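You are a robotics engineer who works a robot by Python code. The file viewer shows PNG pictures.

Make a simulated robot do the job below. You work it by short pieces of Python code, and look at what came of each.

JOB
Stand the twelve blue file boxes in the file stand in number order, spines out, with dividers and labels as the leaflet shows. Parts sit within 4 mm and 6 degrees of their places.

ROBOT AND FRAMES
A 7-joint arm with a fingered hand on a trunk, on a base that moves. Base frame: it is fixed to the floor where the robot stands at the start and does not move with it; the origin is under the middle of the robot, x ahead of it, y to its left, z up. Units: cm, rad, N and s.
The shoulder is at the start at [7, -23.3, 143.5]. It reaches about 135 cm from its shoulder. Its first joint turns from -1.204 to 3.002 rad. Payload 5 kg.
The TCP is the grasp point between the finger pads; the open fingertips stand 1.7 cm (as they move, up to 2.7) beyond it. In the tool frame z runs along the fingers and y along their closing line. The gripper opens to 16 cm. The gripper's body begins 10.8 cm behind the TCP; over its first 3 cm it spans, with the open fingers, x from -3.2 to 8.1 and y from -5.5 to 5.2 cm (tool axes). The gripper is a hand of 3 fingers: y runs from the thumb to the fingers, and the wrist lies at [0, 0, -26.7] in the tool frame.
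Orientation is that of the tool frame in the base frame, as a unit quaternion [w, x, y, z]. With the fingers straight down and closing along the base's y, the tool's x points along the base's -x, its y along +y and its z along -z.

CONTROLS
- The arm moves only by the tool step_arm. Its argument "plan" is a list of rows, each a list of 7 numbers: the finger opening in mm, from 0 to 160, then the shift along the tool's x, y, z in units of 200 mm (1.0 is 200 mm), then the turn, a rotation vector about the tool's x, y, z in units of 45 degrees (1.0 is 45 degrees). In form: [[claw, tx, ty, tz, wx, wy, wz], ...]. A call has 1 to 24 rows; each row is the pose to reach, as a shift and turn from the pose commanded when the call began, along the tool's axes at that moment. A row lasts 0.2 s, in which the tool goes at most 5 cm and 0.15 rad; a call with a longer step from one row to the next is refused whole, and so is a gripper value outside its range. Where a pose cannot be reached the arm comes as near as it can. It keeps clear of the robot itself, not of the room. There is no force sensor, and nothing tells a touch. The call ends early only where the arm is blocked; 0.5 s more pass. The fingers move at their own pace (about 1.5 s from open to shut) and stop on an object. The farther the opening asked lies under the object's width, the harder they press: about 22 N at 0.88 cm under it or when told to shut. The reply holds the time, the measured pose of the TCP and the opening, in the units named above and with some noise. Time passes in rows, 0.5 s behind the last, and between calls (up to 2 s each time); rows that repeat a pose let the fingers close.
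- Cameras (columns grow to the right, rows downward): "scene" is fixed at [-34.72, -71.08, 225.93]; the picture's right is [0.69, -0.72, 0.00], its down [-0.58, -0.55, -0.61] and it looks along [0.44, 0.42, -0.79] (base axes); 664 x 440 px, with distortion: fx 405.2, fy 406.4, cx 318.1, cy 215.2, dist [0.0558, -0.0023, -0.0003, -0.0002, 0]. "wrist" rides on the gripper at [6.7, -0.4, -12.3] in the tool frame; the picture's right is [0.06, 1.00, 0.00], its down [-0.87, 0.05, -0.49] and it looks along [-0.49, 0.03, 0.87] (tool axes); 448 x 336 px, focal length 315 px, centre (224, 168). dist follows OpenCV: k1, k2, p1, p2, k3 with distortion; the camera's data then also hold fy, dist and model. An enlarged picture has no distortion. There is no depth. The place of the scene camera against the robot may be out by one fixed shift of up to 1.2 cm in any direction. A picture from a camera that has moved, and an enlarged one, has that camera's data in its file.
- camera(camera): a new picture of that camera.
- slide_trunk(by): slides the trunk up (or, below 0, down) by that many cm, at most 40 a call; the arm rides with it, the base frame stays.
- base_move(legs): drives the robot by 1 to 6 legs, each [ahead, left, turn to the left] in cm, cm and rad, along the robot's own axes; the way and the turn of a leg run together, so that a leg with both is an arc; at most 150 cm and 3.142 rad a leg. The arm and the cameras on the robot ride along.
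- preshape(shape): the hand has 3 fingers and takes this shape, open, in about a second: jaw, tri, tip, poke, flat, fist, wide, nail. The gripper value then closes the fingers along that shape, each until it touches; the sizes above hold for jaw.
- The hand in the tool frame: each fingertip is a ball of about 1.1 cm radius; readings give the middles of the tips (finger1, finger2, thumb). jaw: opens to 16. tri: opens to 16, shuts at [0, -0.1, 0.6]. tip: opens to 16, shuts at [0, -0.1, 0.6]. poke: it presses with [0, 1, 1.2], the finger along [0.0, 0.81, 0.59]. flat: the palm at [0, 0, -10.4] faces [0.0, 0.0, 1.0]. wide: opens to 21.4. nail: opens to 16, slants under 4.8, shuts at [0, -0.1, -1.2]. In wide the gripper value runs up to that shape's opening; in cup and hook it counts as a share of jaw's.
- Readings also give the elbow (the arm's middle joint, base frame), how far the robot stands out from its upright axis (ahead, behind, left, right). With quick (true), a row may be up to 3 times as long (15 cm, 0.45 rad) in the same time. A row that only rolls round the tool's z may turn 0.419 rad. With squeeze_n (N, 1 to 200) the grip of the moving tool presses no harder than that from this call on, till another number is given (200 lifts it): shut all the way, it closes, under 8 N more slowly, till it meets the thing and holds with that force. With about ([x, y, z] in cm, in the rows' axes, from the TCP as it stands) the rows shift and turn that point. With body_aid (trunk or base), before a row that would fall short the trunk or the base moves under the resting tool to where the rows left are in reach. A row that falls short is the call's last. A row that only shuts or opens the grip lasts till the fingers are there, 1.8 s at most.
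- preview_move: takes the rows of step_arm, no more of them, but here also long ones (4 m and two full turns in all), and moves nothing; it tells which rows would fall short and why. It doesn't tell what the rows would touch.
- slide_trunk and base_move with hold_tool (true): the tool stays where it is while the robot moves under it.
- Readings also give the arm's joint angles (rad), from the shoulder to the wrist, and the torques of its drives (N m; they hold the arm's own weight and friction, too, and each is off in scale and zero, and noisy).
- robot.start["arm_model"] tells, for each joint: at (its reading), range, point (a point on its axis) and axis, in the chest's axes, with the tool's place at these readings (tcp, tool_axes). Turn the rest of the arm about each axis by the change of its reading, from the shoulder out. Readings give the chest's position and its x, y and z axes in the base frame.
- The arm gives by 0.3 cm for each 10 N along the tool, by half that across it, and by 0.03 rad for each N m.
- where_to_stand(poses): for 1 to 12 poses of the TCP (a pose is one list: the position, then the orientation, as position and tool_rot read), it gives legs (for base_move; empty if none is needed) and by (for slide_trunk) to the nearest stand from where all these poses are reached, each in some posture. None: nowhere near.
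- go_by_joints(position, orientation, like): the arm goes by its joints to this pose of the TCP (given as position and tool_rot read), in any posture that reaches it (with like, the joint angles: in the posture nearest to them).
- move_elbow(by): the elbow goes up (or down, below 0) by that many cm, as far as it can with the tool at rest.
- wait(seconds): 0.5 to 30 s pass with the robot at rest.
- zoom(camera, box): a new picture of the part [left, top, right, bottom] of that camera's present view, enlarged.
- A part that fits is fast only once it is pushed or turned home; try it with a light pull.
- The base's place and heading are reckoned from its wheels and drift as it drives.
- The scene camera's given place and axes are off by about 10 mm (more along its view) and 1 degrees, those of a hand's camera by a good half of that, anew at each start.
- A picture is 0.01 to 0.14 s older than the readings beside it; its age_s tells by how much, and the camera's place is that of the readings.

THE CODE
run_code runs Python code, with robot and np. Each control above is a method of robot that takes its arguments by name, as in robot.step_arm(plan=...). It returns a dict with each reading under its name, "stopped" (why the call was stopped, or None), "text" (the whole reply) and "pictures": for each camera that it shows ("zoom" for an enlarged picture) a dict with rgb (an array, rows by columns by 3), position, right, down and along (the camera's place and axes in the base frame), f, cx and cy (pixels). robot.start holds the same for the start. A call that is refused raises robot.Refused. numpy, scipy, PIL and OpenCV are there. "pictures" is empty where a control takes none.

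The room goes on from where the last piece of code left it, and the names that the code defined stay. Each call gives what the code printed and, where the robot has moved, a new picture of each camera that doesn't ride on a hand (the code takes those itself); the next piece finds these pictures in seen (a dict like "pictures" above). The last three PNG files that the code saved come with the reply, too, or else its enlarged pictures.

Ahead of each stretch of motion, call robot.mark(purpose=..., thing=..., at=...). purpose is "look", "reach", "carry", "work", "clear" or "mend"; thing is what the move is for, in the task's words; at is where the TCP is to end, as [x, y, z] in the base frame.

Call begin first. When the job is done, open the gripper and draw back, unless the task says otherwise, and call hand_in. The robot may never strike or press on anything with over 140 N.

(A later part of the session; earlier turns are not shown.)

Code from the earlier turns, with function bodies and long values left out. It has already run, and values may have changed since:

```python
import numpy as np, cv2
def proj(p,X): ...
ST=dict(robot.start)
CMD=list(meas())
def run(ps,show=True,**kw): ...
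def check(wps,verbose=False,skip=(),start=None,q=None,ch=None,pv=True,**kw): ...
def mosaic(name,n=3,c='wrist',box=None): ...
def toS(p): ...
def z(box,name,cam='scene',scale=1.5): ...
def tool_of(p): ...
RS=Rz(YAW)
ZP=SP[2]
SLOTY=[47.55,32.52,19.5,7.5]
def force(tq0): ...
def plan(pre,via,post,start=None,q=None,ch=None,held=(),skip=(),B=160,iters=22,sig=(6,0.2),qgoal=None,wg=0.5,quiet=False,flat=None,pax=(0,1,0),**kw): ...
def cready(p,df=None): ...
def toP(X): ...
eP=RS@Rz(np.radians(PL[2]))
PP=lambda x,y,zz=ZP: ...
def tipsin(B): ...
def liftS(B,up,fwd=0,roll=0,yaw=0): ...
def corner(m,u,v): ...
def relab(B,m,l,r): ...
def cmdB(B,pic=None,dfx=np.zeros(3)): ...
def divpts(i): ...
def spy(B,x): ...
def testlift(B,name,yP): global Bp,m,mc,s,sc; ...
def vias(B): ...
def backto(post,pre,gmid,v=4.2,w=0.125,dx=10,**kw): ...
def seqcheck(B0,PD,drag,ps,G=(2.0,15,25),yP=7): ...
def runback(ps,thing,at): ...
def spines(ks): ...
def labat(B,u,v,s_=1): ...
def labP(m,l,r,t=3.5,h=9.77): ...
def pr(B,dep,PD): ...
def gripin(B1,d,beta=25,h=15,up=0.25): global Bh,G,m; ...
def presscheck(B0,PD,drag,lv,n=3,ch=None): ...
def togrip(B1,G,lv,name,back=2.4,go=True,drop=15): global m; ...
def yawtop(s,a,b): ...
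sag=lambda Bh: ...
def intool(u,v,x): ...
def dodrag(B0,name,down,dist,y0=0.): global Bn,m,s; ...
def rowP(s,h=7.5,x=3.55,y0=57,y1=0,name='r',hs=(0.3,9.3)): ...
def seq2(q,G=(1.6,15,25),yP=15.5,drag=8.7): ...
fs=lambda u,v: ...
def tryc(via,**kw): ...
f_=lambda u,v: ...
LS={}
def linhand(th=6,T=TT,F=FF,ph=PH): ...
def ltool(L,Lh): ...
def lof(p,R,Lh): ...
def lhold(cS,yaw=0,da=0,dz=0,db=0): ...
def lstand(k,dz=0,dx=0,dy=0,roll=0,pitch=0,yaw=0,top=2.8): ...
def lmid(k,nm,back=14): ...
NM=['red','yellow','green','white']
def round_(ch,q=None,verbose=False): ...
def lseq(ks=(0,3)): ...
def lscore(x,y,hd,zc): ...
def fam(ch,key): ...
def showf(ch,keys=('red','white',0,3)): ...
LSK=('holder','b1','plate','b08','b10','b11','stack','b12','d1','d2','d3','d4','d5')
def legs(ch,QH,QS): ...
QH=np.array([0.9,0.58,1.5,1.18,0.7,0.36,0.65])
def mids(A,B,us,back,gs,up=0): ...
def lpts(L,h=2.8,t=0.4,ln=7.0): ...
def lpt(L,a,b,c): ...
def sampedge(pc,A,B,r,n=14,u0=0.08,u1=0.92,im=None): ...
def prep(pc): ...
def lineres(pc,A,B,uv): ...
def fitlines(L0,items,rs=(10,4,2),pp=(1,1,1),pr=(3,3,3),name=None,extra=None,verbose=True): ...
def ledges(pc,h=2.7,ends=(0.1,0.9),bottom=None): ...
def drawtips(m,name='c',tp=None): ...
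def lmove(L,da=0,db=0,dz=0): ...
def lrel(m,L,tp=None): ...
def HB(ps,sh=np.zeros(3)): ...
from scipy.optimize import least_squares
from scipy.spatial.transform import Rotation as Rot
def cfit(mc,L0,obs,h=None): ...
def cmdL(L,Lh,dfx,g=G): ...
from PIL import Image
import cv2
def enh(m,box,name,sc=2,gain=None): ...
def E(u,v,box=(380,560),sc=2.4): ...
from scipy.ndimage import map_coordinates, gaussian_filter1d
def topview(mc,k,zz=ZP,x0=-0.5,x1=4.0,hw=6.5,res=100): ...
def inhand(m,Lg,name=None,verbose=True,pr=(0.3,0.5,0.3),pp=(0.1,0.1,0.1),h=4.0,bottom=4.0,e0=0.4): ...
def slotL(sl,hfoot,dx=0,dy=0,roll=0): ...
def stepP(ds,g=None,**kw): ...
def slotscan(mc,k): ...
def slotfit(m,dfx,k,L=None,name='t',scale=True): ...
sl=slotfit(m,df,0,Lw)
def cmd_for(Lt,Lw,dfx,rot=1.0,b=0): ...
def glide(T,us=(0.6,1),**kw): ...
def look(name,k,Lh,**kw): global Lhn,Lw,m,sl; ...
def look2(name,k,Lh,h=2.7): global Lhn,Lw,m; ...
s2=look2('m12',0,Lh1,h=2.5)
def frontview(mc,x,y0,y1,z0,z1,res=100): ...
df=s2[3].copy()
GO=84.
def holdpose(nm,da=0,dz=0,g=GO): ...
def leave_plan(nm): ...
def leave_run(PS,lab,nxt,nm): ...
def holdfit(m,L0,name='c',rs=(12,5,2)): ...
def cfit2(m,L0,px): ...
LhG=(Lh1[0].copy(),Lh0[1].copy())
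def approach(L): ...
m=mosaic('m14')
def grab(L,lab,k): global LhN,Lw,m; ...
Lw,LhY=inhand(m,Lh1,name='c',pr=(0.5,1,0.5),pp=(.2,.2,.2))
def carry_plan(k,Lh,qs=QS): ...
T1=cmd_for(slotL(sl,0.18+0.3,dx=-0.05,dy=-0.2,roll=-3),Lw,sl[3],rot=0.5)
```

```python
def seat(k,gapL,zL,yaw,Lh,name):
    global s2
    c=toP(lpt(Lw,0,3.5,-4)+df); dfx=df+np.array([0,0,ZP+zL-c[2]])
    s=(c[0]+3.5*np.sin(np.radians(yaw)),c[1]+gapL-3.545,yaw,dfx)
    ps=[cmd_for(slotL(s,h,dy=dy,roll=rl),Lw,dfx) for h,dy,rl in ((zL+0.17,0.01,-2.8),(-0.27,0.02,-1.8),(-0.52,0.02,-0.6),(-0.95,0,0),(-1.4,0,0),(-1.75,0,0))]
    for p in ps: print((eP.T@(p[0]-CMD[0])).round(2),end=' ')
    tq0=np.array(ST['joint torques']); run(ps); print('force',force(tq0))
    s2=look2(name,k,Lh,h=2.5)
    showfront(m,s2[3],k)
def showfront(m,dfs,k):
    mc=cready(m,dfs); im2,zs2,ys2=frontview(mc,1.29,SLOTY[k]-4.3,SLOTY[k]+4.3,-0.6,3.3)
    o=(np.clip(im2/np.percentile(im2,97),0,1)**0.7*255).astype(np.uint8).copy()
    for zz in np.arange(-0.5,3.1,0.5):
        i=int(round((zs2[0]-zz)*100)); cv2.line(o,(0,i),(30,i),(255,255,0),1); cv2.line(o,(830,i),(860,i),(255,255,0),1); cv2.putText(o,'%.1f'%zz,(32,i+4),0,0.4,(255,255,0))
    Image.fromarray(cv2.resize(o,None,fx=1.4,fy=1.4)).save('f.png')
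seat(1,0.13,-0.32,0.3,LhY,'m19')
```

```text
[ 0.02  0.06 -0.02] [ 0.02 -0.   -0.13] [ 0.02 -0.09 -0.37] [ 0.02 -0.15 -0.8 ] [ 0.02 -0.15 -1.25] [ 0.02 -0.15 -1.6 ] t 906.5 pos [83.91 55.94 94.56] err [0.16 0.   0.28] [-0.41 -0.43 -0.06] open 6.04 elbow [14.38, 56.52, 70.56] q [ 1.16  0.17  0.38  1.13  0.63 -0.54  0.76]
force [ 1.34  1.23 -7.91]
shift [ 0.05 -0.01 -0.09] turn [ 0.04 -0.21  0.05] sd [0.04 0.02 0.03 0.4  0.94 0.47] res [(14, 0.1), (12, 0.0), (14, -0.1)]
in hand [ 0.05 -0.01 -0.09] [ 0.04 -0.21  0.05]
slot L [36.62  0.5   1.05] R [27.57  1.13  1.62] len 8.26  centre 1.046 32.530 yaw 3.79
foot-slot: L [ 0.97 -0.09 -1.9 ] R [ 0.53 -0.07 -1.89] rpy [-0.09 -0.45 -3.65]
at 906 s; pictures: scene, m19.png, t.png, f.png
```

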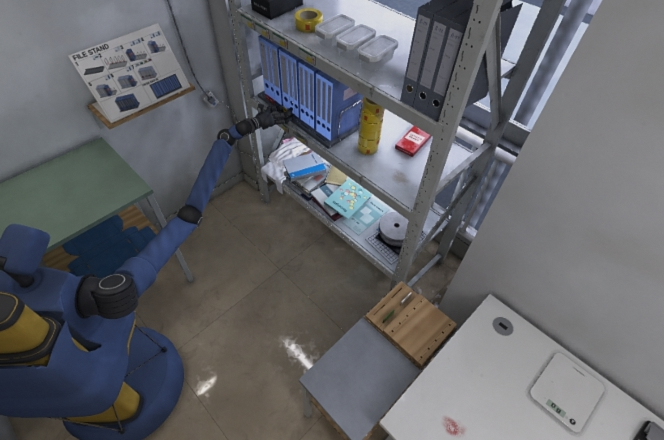

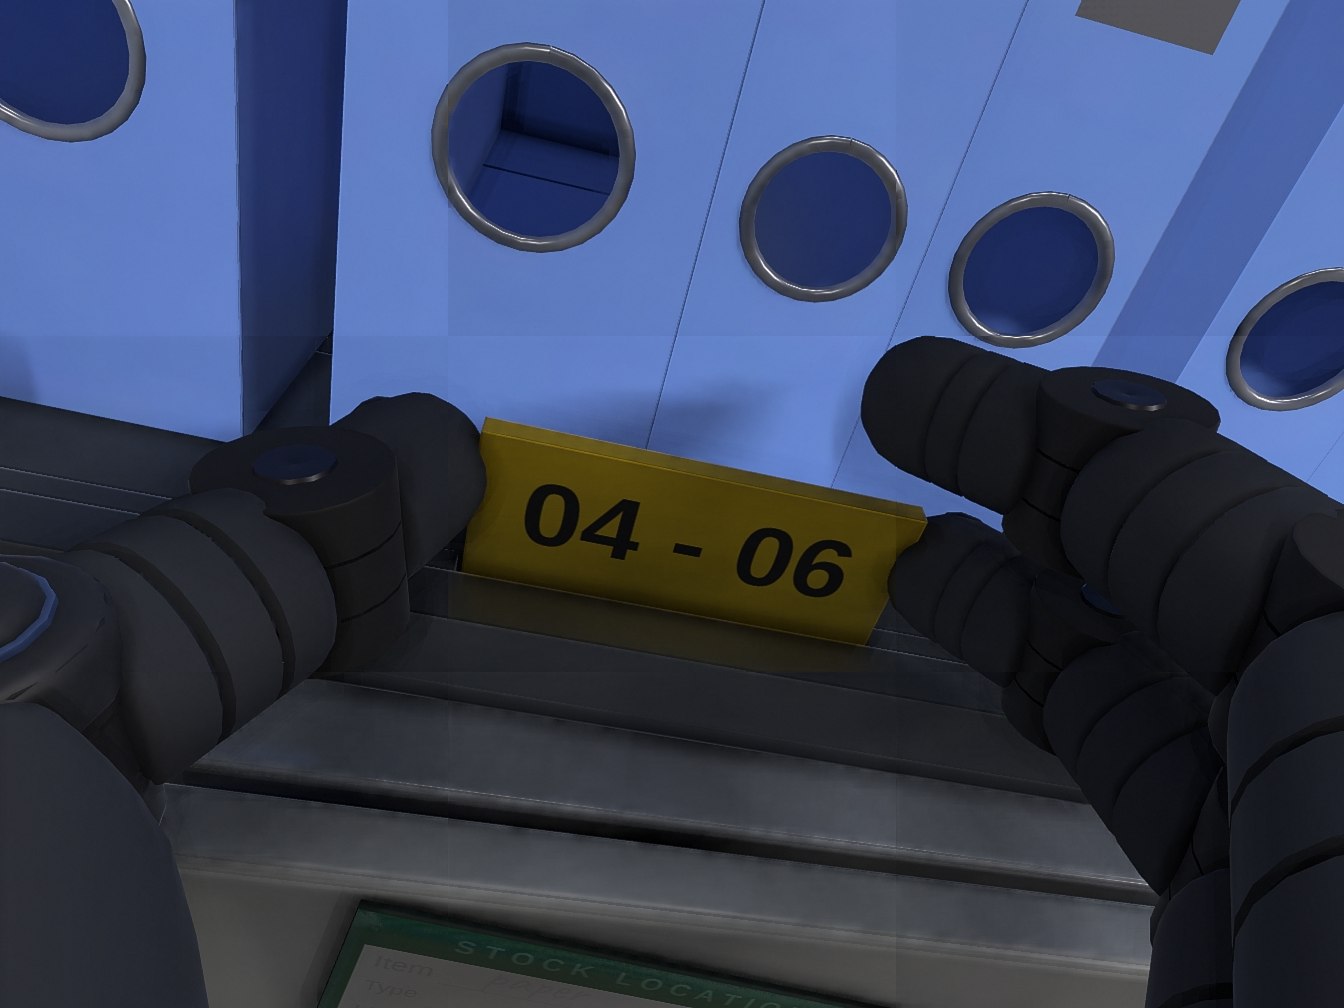

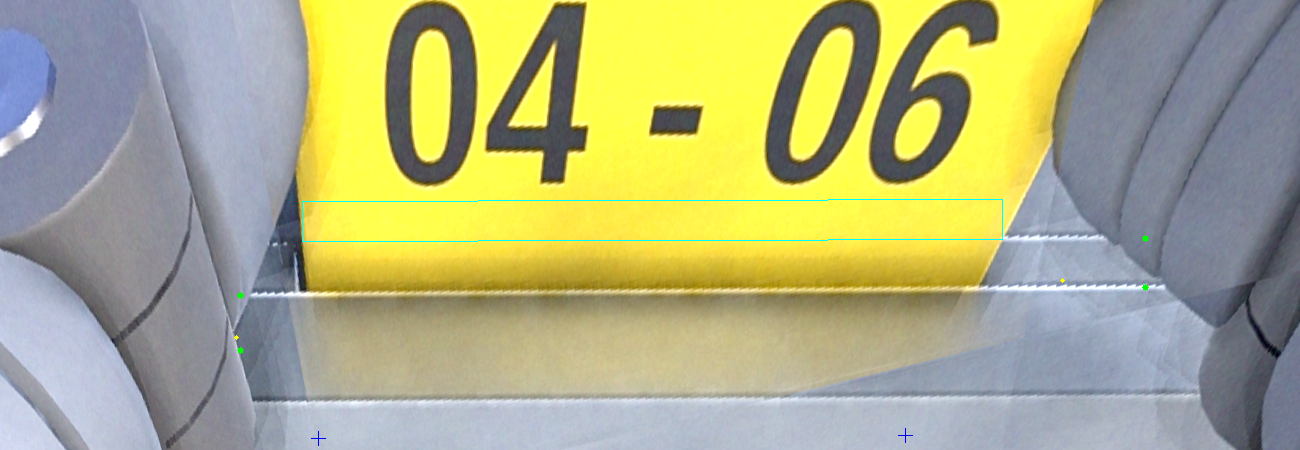

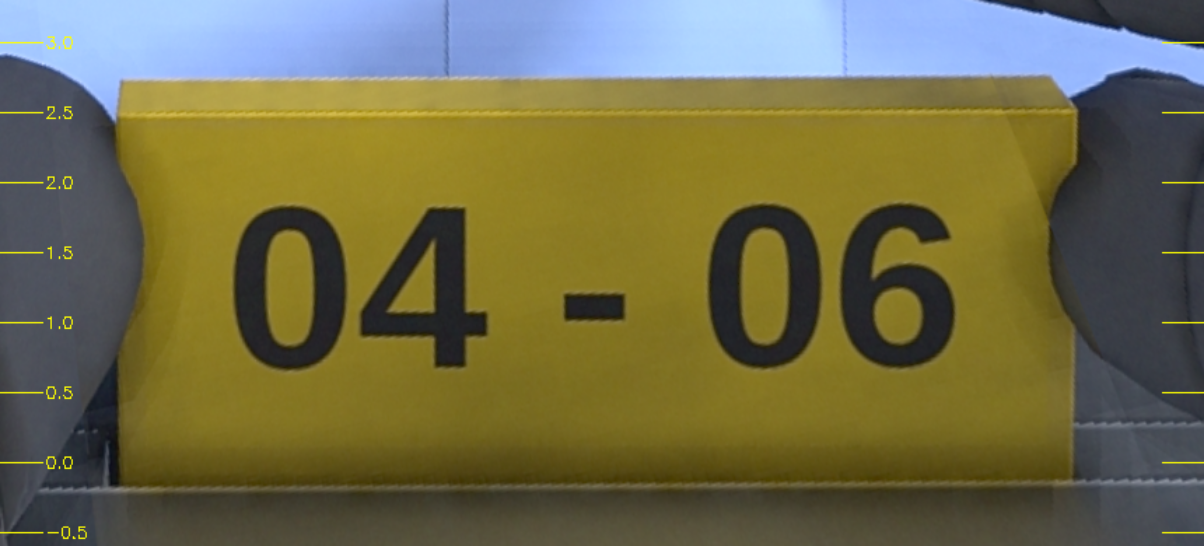

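```python
dC=RS@np.array([-0.2,0.0,-0.2]); dH=RS@np.array([0.26,0.15,0.08])
def leave_plan(nm,da=-3.0,dz=1.0):
    p0,R0=CMD[0].copy(),CMD[1].copy()
    pre=[(p0-2.5*eP[:,0]+np.array([0,0,1.1]),R0,GO),(p0-7*eP[:,0]+np.array([0,0,2.8]),R0,GO)]
    post=[holdpose(nm,-11,6),holdpose(nm,da,dz)]
    via=mids(pre[-1],post[0],(0.32,0.7),10,(GO,GO))
    W=plan(pre,via,post,skip=LSK,qgoal=QH,wg=0.5,cl=6,sc=10,sig=(3,0.25),iters=24,mg=0.3)[0]
    PS=check(W,skip=LSK,v=4.2,blend=2.5)[0]
    for v in W: print(toS(v[0]),v[2])
    return W,PS
W,PS=leave_plan('green',-2.5,0.9)
print(HB(PS[-10:])); print(HB([holdpose('green')]))
```

```text
cost 2.3 margin 0.36 self 11.9 clr 5.7 err 0.0 qend [0.68 0.67 1.23 1.07 1.02 0.12 0.91]
  via [-12.   5.  99.] az -18 dn -14 y_z 0.04
  via [-21. -32.  83.] az -60 dn -9 y_z -0.04
rows 31 min self 11.9 margin 0.38 err 0.000 clr 6 green 5 qend [0.68 0.67 1.23 1.07 1.02 0.12 0.91]
every row is in reach
[-0.78 33.5  95.38] 84.0
[-5.27 33.62 97.08] 84.0
[-11.67   4.51  98.99] 84.0
[-20.77 -32.27  83.35] 84.0
[-31.56 -58.62  66.89] 84.0
[-31.56 -67.12  61.79] 84.0
{'h_top': (1.4, 9, 18), 'h_back': (4.4, 9, 16), 'h_green': (1.9, 9, 16), 'h_white': (2.8, 9, 16), 'stool': (3.7, 9, 18), 'postR': (17.7, 1, 16)}
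1.4
{'h_top': (0.5, 0, 18), 'h_back': (1.8, 0, 16), 'h_green': (0.7, 0, 16), 'h_white': (1.6, 0, 17), 'stool': (2.8, 0, 18), 'postR': (20.9, 0, 20)}
0.5
at 906 s; pictures: scene
```

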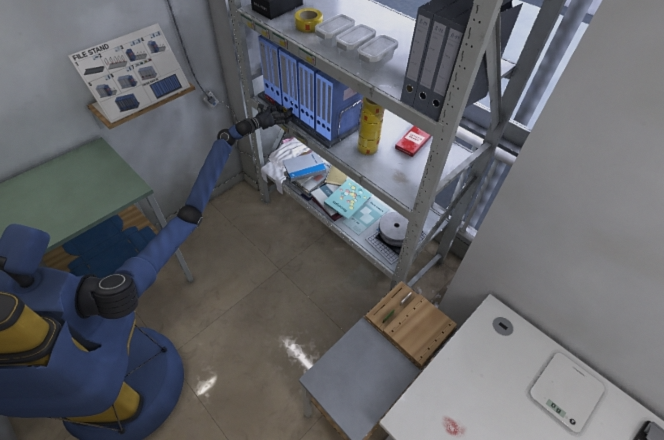

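```python
def leave_run(PS,lab,nxt,nm,up=0.28):
    p0,R0=CMD[0].copy(),CMD[1].copy()
    robot.mark(purpose='clear',thing='label '+lab,at=[float(v) for v in PS[3][0]])
    run([(p0+np.array([0,0,up]),R0,GO),(p0+np.array([0,0,up+0.05]),R0,GO)],show=False)
    global mrel; mrel=mosaic('rel')
    robot.mark(purpose='reach',thing='label '+nxt,at=[float(v) for v in holdpose(nm)[0]])
    PS=[(p+np.array([0,0,(up if i<2 else 0)*(1-0.5*i)]),R,GO) for i,(p,R,g) in enumerate(PS)]
    return run(PS)
r=leave_run(PS,'04-06','07-09','green')
m=mosaic('m20')
s=z([250,80,330,140],'zA',scale=2)
```

```text
t 914.6 pos [ 42.35 -41.56  61.82] err [ 0.41 -0.18  0.03] [-0.13  0.14  0.03] open 8.43 elbow [12.6, 20.26, 56.96] q [0.67 0.67 1.22 1.1  1.03 0.1  0.9 ]
at 915 s; pictures: scene, rel.png, m20.png, zA.png
```

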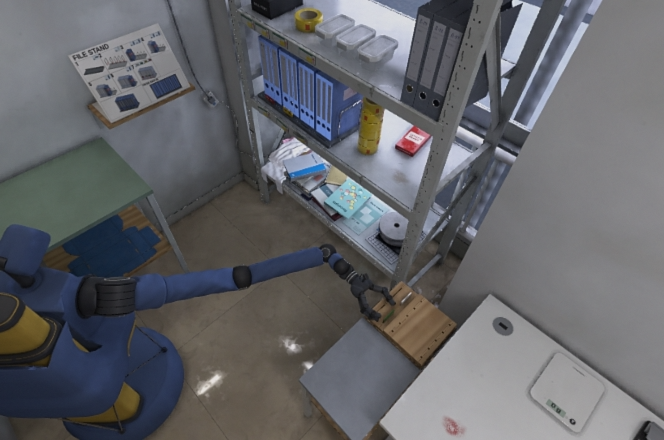

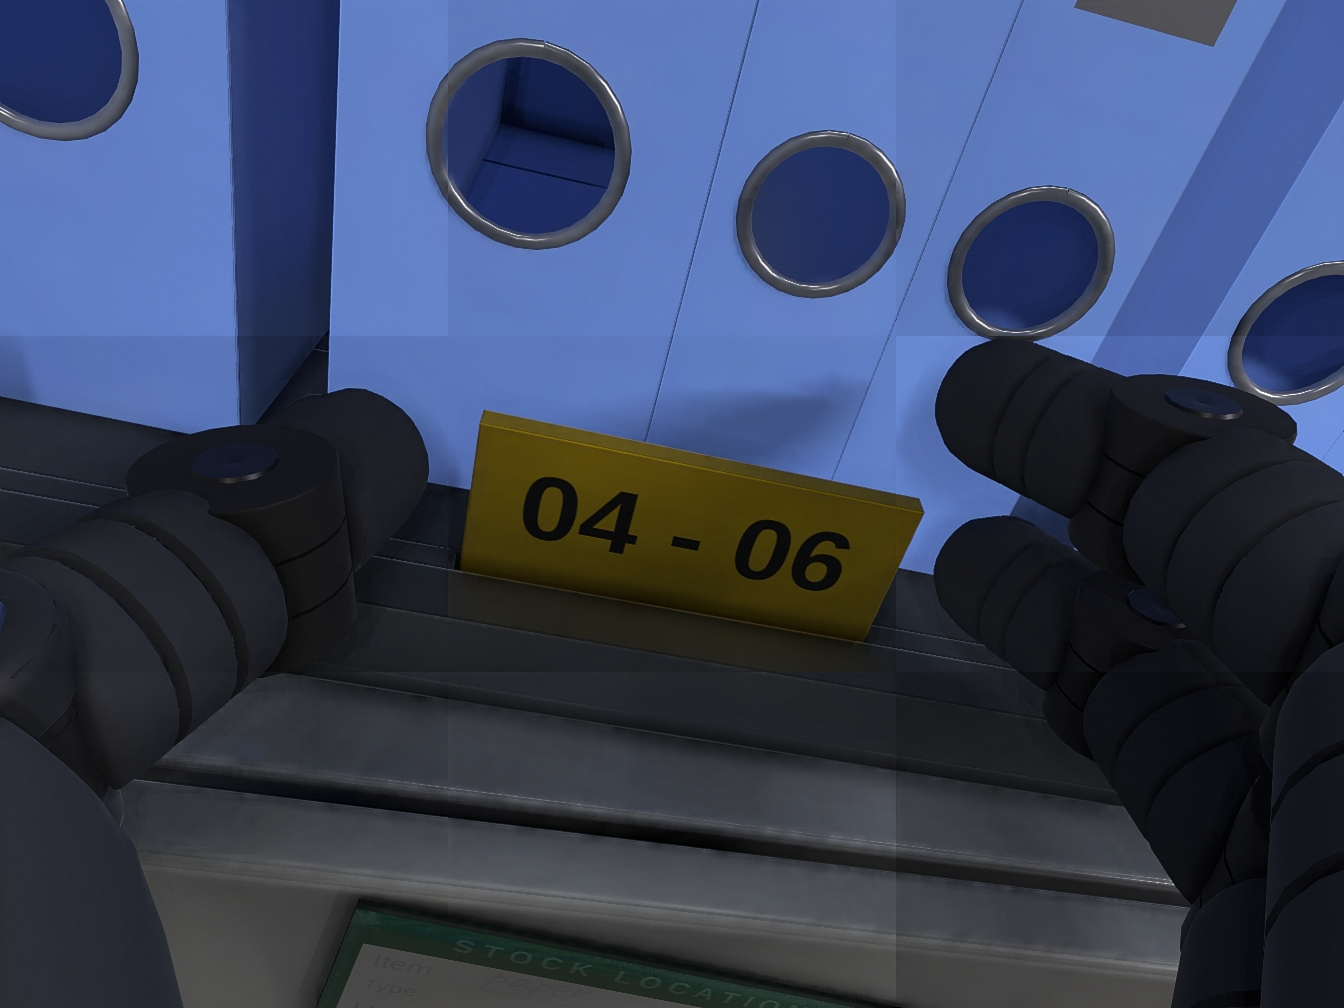

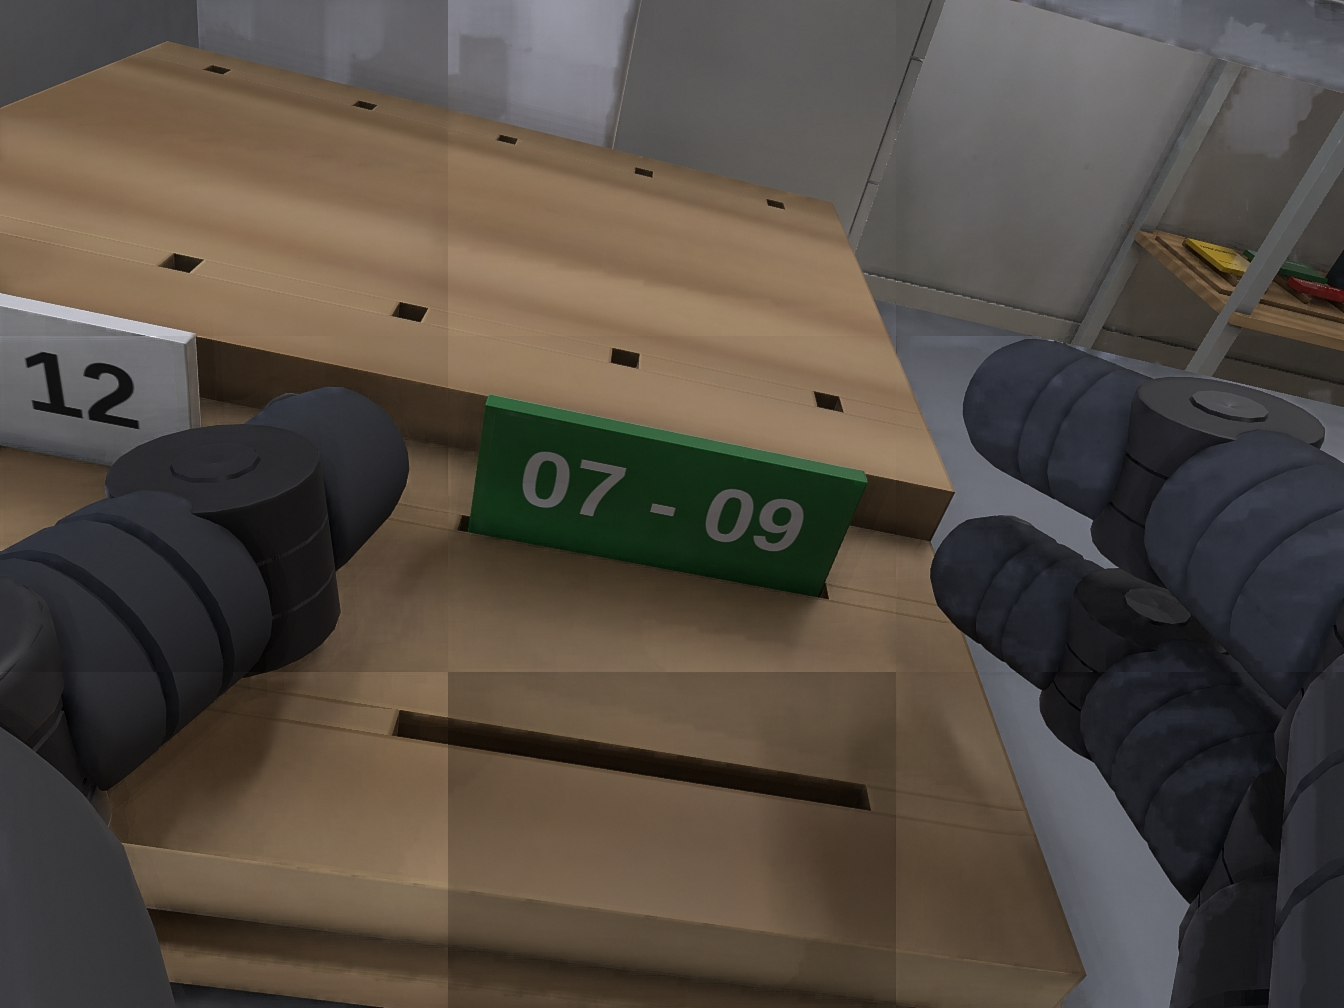

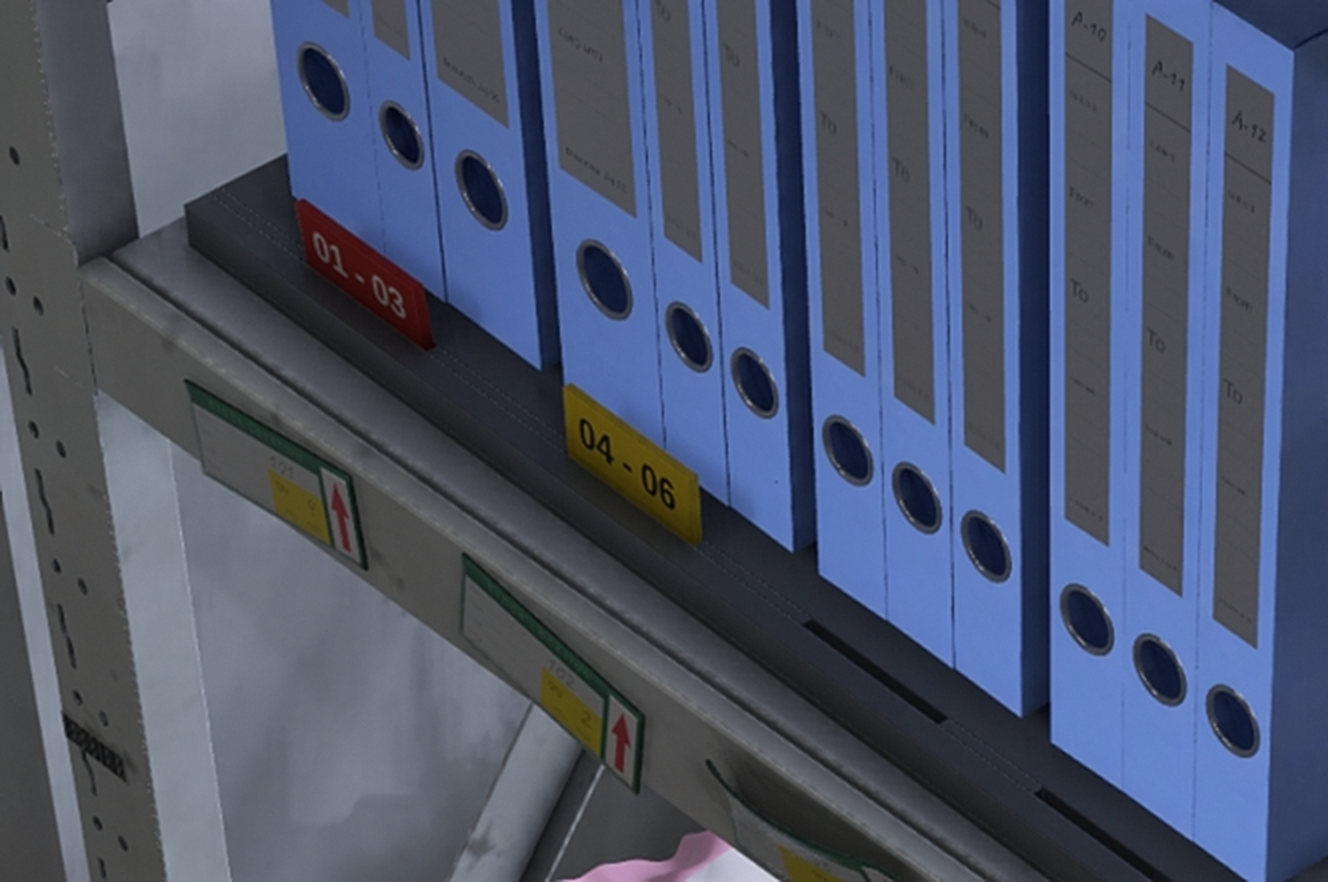

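```python
def standfit_w(mm,k,px,name='c'):
    mc=prep(cready(mm,df)); L0=lstand(k,top=2.6)
    P3=((-.2,3.5,0),(-.2,-3.5,0))
    s=least_squares(lambda x:np.concatenate([proj(mc,lpt((L0[0]+x,L0[1]),*q)).ravel()-np.array(u) for q,u in zip(P3,px)]),np.zeros(3))
    L=fitlines((L0[0]+s.x,L0[1]),ledges(mc,h=2.5,ends=(0.05,0.95)),rs=(6,3,2),pp=(1,1,1),pr=(0.7,6,0.5),name=name)
    print('rpy',np.degrees(Rot.from_matrix(eP.T@L[1]).as_rotvec()).round(2)); return L,mc
Lyy,mc=standfit_w(mrel,1,[(481,424),(923,512)])
def onface(mc,L,u,v,a=-0.2):
    d=mc['along']+mc['right']*(u-mc['cx'])/mc['f']+mc['down']*(v-mc['cy'])/mc['f']; n=L[1][:,0]
    t=((lpt(L,a,0,0)-mc['position'])@n)/(d@n); return L[1].T@(mc['position']+t*d-L[0])
print(onface(mc,Lyy,461,571),onface(mc,Lyy,864,643))
sR=z([262,95,298,127],'zB',scale=2)
```

```text
shift [-0.08  0.02  0.04] turn [-0.3   0.22  0.07] sd [0.03 0.01 0.02 0.27 1.24 0.42] res [(14, 0.6), (14, -0.2), (14, 0.0), (14, 0.1)]
rpy [-0.3   0.22  0.07]
[-0.2   3.46 -2.85] [-0.2  -3.54 -2.85]
at 915 s; pictures: c.png, zB.png
```

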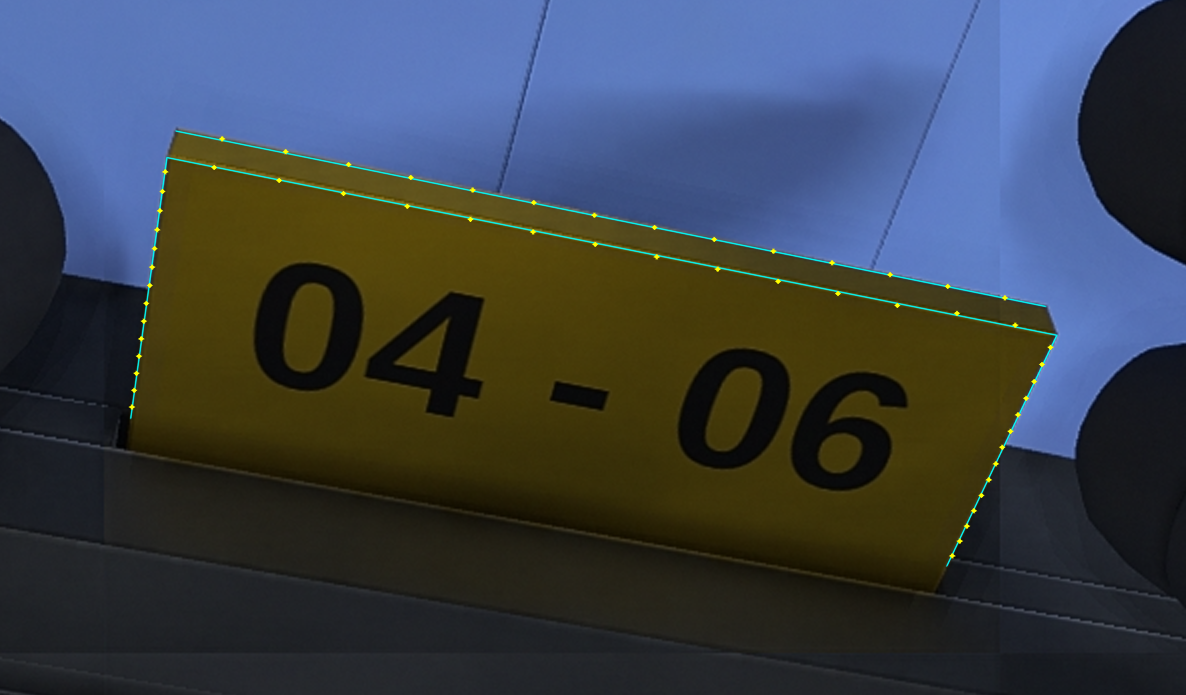

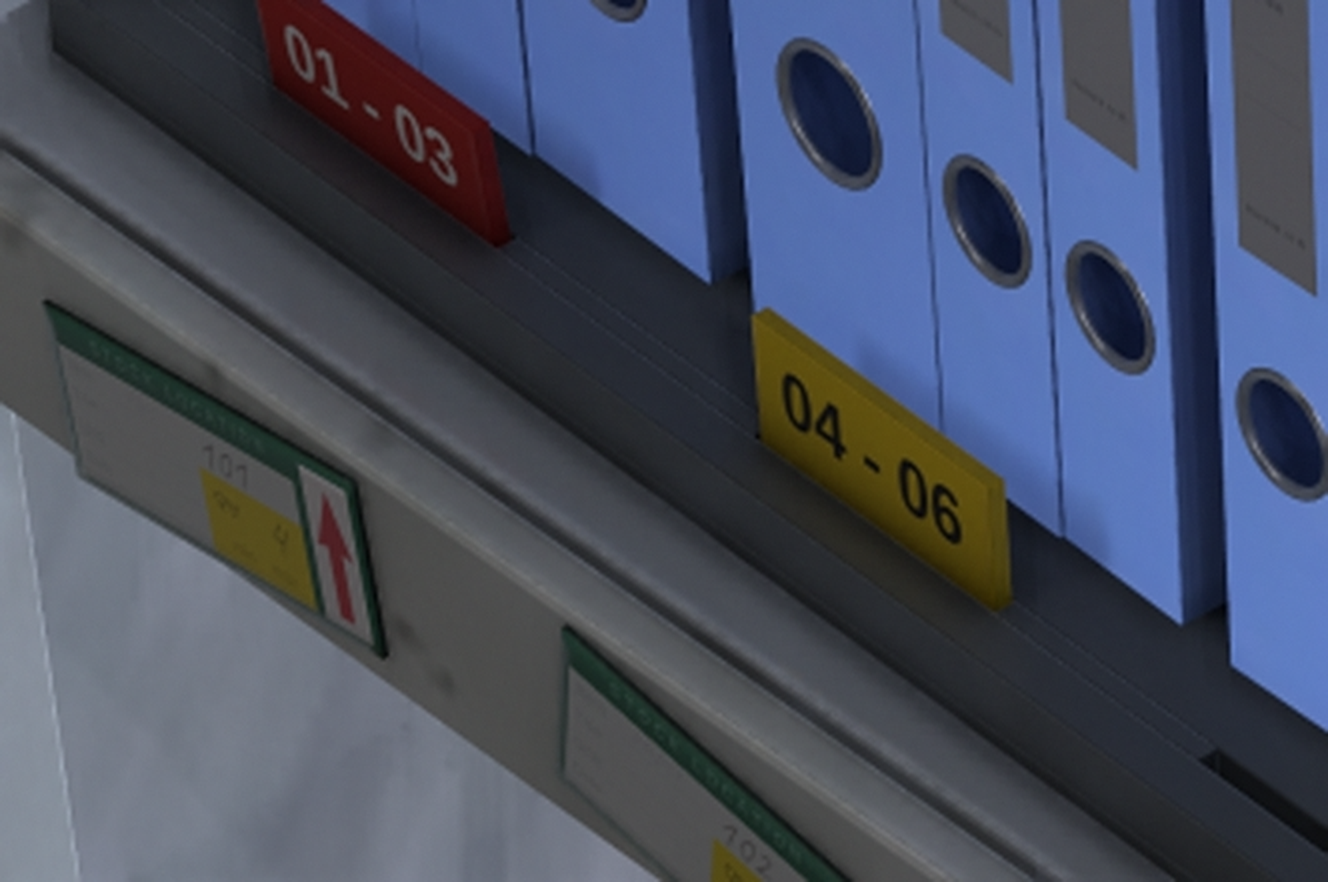

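```python
sR=z([256,84,336,144],'zB',scale=1)
print(sR['rgb'].shape,sR['f'])
sc_=prep(cready(sR))
def sedges(pc,h=2.5):
    return [(pc,(0.2,3.5,0),(0.2,-3.5,0),.05,.95),(pc,(-0.2,3.5,0),(-0.2,3.5,-h),.1,.9),(pc,(0.2,-3.5,0),(0.2,-3.5,-h),.1,.9),(pc,(-0.2,3.5,0),(0.2,3.5,0),.3,.7)]
def sdraw(pc,Ls,name,sc=8,pad=14):
    uv=np.vstack([proj(pc,lpt(L,a,b,c)) for L in Ls for a in (-.2,.2) for b in (-3.5,3.5) for c in (0,-2.7)])
    lo=np.floor(uv.min(0)-pad).astype(int); hi=np.ceil(uv.max(0)+pad).astype(int)
    im=pc['rgb'][lo[1]:hi[1],lo[0]:hi[0]].astype(float); im=(np.clip(im/170,0,1)**0.7*255).astype(np.uint8)
    im=cv2.resize(im,None,fx=sc,fy=sc,interpolation=cv2.INTER_CUBIC)
    f=lambda X:tuple(int(round(t)) for t in (proj(pc,X).ravel()-lo+0.5)*sc-0.5)
    for L in Ls:
        hh=(L[0][2]-ZP)/L[1][2,2]
        for A,B in (((0.2,3.5,0),(0.2,-3.5,0)),((-0.2,3.5,0),(-0.2,-3.5,0)),((-0.2,3.5,0),(-0.2,3.5,-hh)),((0.2,-3.5,0),(0.2,-3.5,-hh)),((-0.2,-3.5,0),(-0.2,-3.5,-hh)),((-0.2,3.5,-hh),(-0.2,-3.5,-hh)),((-0.2,3.5,0),(0.2,3.5,0))):
            cv2.line(im,f(lpt(L,*A)),f(lpt(L,*B)),(0,255,255),1,cv2.LINE_AA)
    Image.fromarray(im).save(name+'.png')
sdraw(sc_,[lstand(0,top=2.6)],'d0',sc=10); sdraw(sc_,[lstand(1,top=2.6)],'d1',sc=10)
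```

```text
(441, 664, 3) 3012.6
at 915 s; pictures: zB.png, d0.png, d1.png
```

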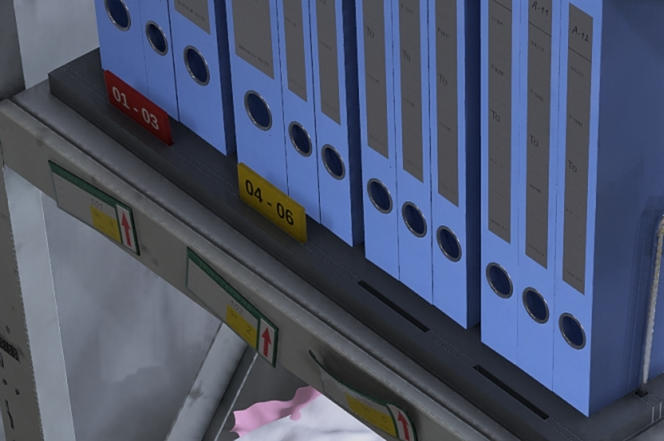

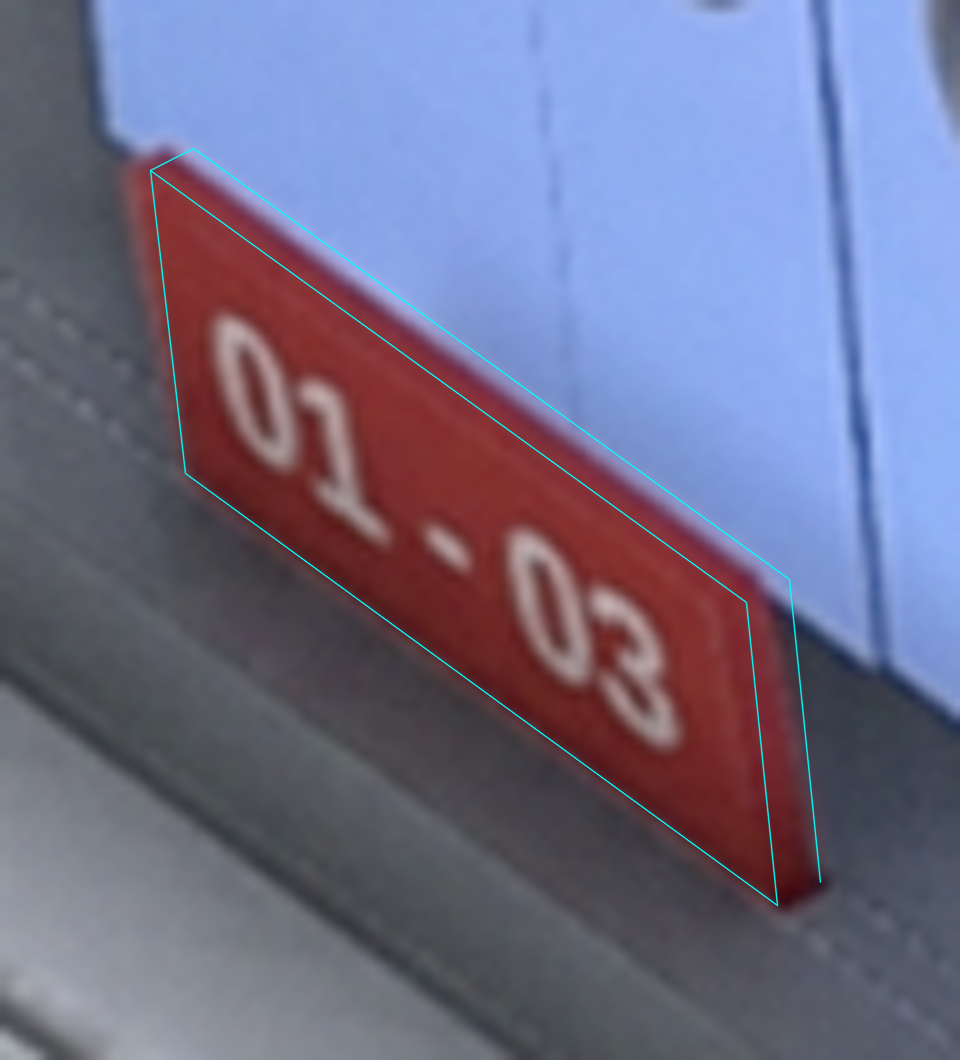

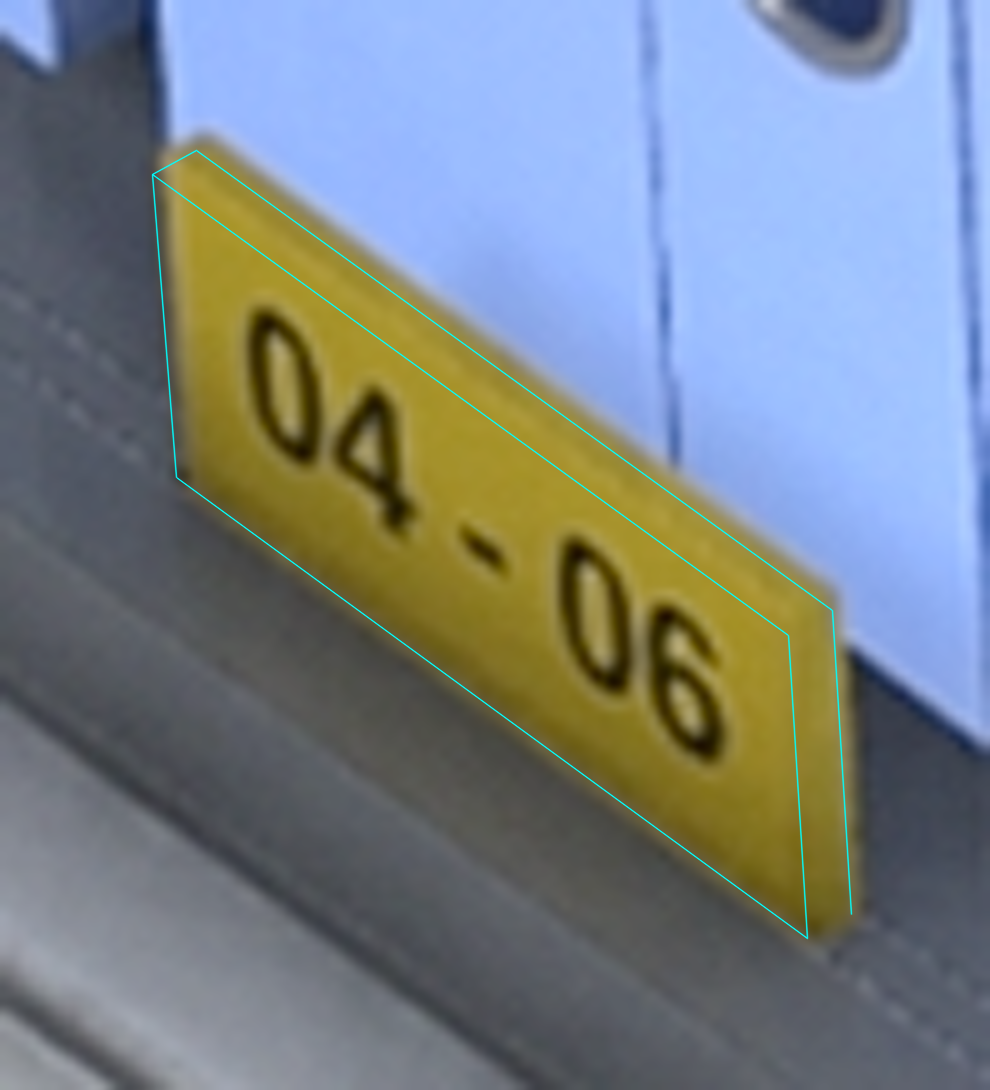

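```python
def sstack(box,n=3):
    P_=[robot.zoom(camera='scene',box=box)['pictures']['zoom'] for i in range(n)]
    p=dict(P_[0]); p['rgb']=np.mean([q['rgb'].astype(float) for q in P_],0).astype(np.uint8); return p
def slabel(pc,k,pitch0=0,name=None):
    # fit x, y, top height, pitch and roll from the outline (chroma edges)
    im=pc['rgb'].astype(float)
    from scipy.ndimage import gaussian_filter
    sm=gaussian_filter(im,(0.6,0.6,0))
    def mk(x):
        R=eP@Rot.from_euler('z',0.3,degrees=True).as_matrix()@Rot.from_euler('yx',[x[3],x[4]],degrees=True).as_matrix()
        return (np.array(PP(1.5+x[0],SLOTY[k]+x[1],ZP))+R[:,2]*x[2],R)
    def segs(x):
        h=x[2]
        return [((0.2,3.5,0),(0.2,-3.5,0)),((-0.2,3.5,0),(-0.2,3.5,-h)),((0.2,-3.5,0),(0.2,-3.5,-h)),((-0.2,3.5,-h-0.04),(-0.2,-3.5,-h-0.04))]
    x=np.array([0,0,2.75,pitch0,0.])
    for r_ in (3,2,1.5):
        L=mk(x); obs=[]
        for j,(A,B) in enumerate(segs(x)):
            a,b=proj(pc,lpt(L,*A)).ravel(),proj(pc,lpt(L,*B)).ravel(); t=(b-a)/np.linalg.norm(b-a); n=np.array([-t[1],t[0]])
            for u in np.linspace(0.12,0.88,12):
                q=a+(b-a)*u; ss=np.arange(-r_-0.5,r_+0.55,0.1); pts=q+ss[:,None]*n
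                pr=np.stack([map_coordinates(sm[...,c],[pts[:,1],pts[:,0]],order=3,prefilter=False) for c in range(3)],-1)
                g=np.linalg.norm(np.gradient(pr,axis=0),axis=1); i=np.argmax(g)
                if 2<i<len(ss)-3: obs.append((j,q+ss[i]*n))
        def res(x):
            L=mk(x); S_=segs(x); o=[]
            for j,q in obs:
                a,b=proj(pc,lpt(L,*S_[j][0])).ravel(),proj(pc,lpt(L,*S_[j][1])).ravel(); t=(b-a)/np.linalg.norm(b-a); o.append((q-a)@np.array([-t[1],t[0]]))
            return np.array(o+[x[0]/0.3,x[4]/3])
        s=least_squares(res,x,loss='soft_l1',f_scale=0.2); x=s.x
    print(NM[k],'dx %.2f dy %.2f proud %.2f pitch %.1f roll %.1f'%tuple(x),'rms %.2f n %d'%(np.sqrt(np.mean(s.fun**2)),len(obs)))
    if name: sdraw(pc,[mk(x)],name,sc=8)
    return x
sp=cready(sstack([256,84,336,144],4))
x0=slabel(sp,0,-5,'d0'); x1=slabel(sp,1,0,'d1')
```

```text
red dx 0.03 dy 0.01 proud 2.72 pitch -5.6 roll 0.4 rms 0.28 n 47
yellow dx -0.02 dy -0.14 proud 2.83 pitch 0.4 roll 0.6 rms 0.25 n 47
at 915 s; pictures: d0.png, d1.png
```

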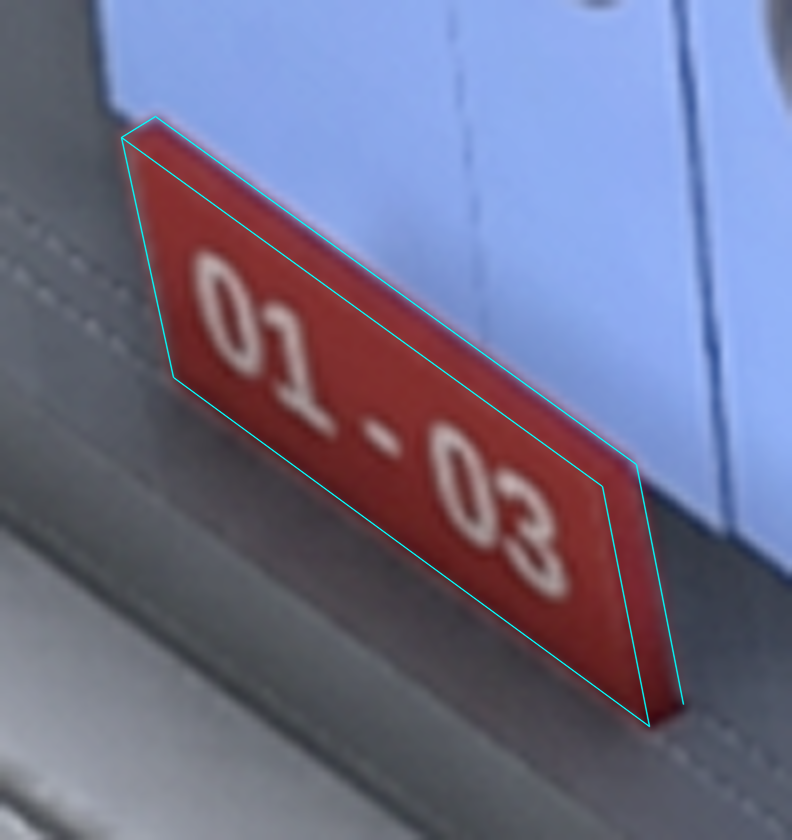

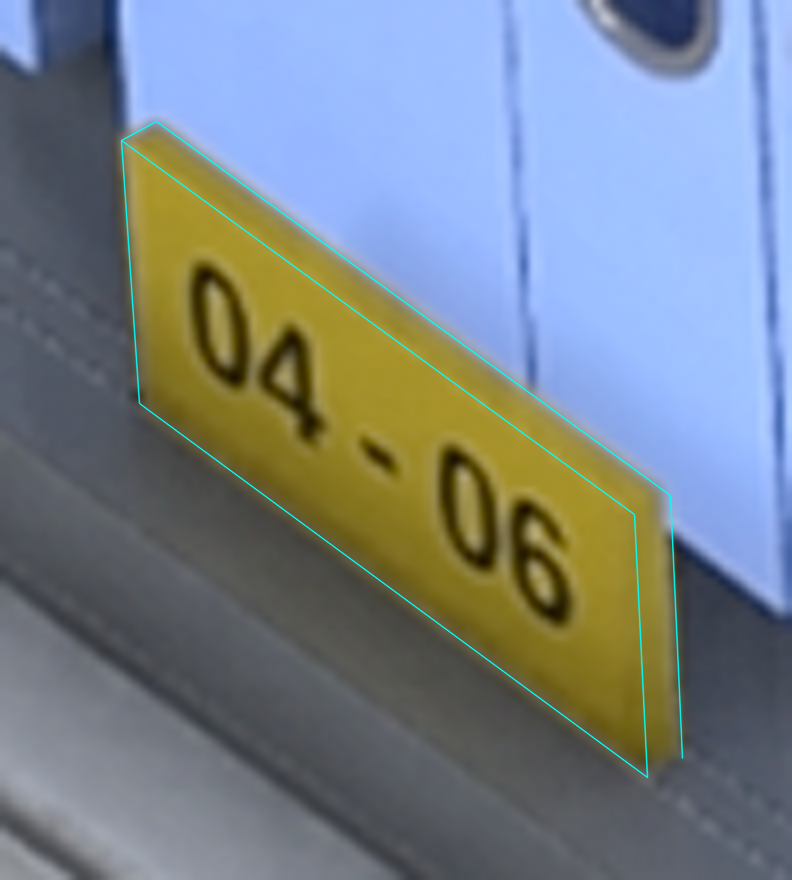

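```python
L=lhold(LS['green']); L0=(L[0]+dH,L[1])
L1=cfit2(m,L0,[(486,406),(867,484),(469,531),(818,597)])
Lgn=holdfit(m,L1,rs=(6,3,2)); print(toS(Lgn[0])-LS['green']); lrel(m,Lgn); print()
assert np.linalg.norm(toS(Lgn[0])-LS['green'])<1.0
LhG[0][1]=0.33
r=approach(lmove(Lgn,da=-0.12,dz=-0.05))
m=mosaic('m21')
Lgn=holdfit(m,Lgn,name=None,rs=(12,5,2)); lrel(m,Lgn)
pT,RT=tool_of(m); print('\nto go',(Lgn[1].T@(ltool(Lgn,LhG)[0]-pT)).round(2))
```

```text
corner fit [-0.08 -0.07  0.03] [ 1.  -0.8 -0.4 -0.2 -0.7  0.5 -0.   0.6]
shift [-0.07  0.02  0.05] turn [-0.14 -0.03  0.07] sd [0.03 0.01 0.02 0.21 0.34 0.34] res [(14, -0.3), (14, 0.5), (14, 0.0), (14, -0.0), (14, -0.1)]
[0.2  0.15 0.16]
   upper [-2.21 -4.73  3.08]   lower [-2.52 -5.39  0.17]   thumb [-2.49  5.52 -0.13]

move [ 2.37  0.16 -0.89] [0.21 0.05 0.22]
t 916.3 pos [ 42.15 -43.69  61.12] err [0.26 0.06 0.21] [-0.34  0.09 -0.19] open 8.43 elbow [12.4, 18.63, 57.49] q [0.66 0.69 1.24 1.06 1.   0.11 0.92]
shift [ 0.02 -0.01 -0.05] turn [-0.03  0.14 -0.04] sd [0.02 0.01 0.02 0.21 0.3  0.31] res [(14, 0.1), (12, -0.2), (14, -0.0), (13, 0.1), (14, 0.1)]
   upper [ 0.16 -4.66  2.3 ]   lower [-0.15 -5.31 -0.62]   thumb [-0.14  5.6  -0.9 ]

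to go [ 0.13  0.08 -0.06]
at 916 s; pictures: scene, c.png, m21.png
```

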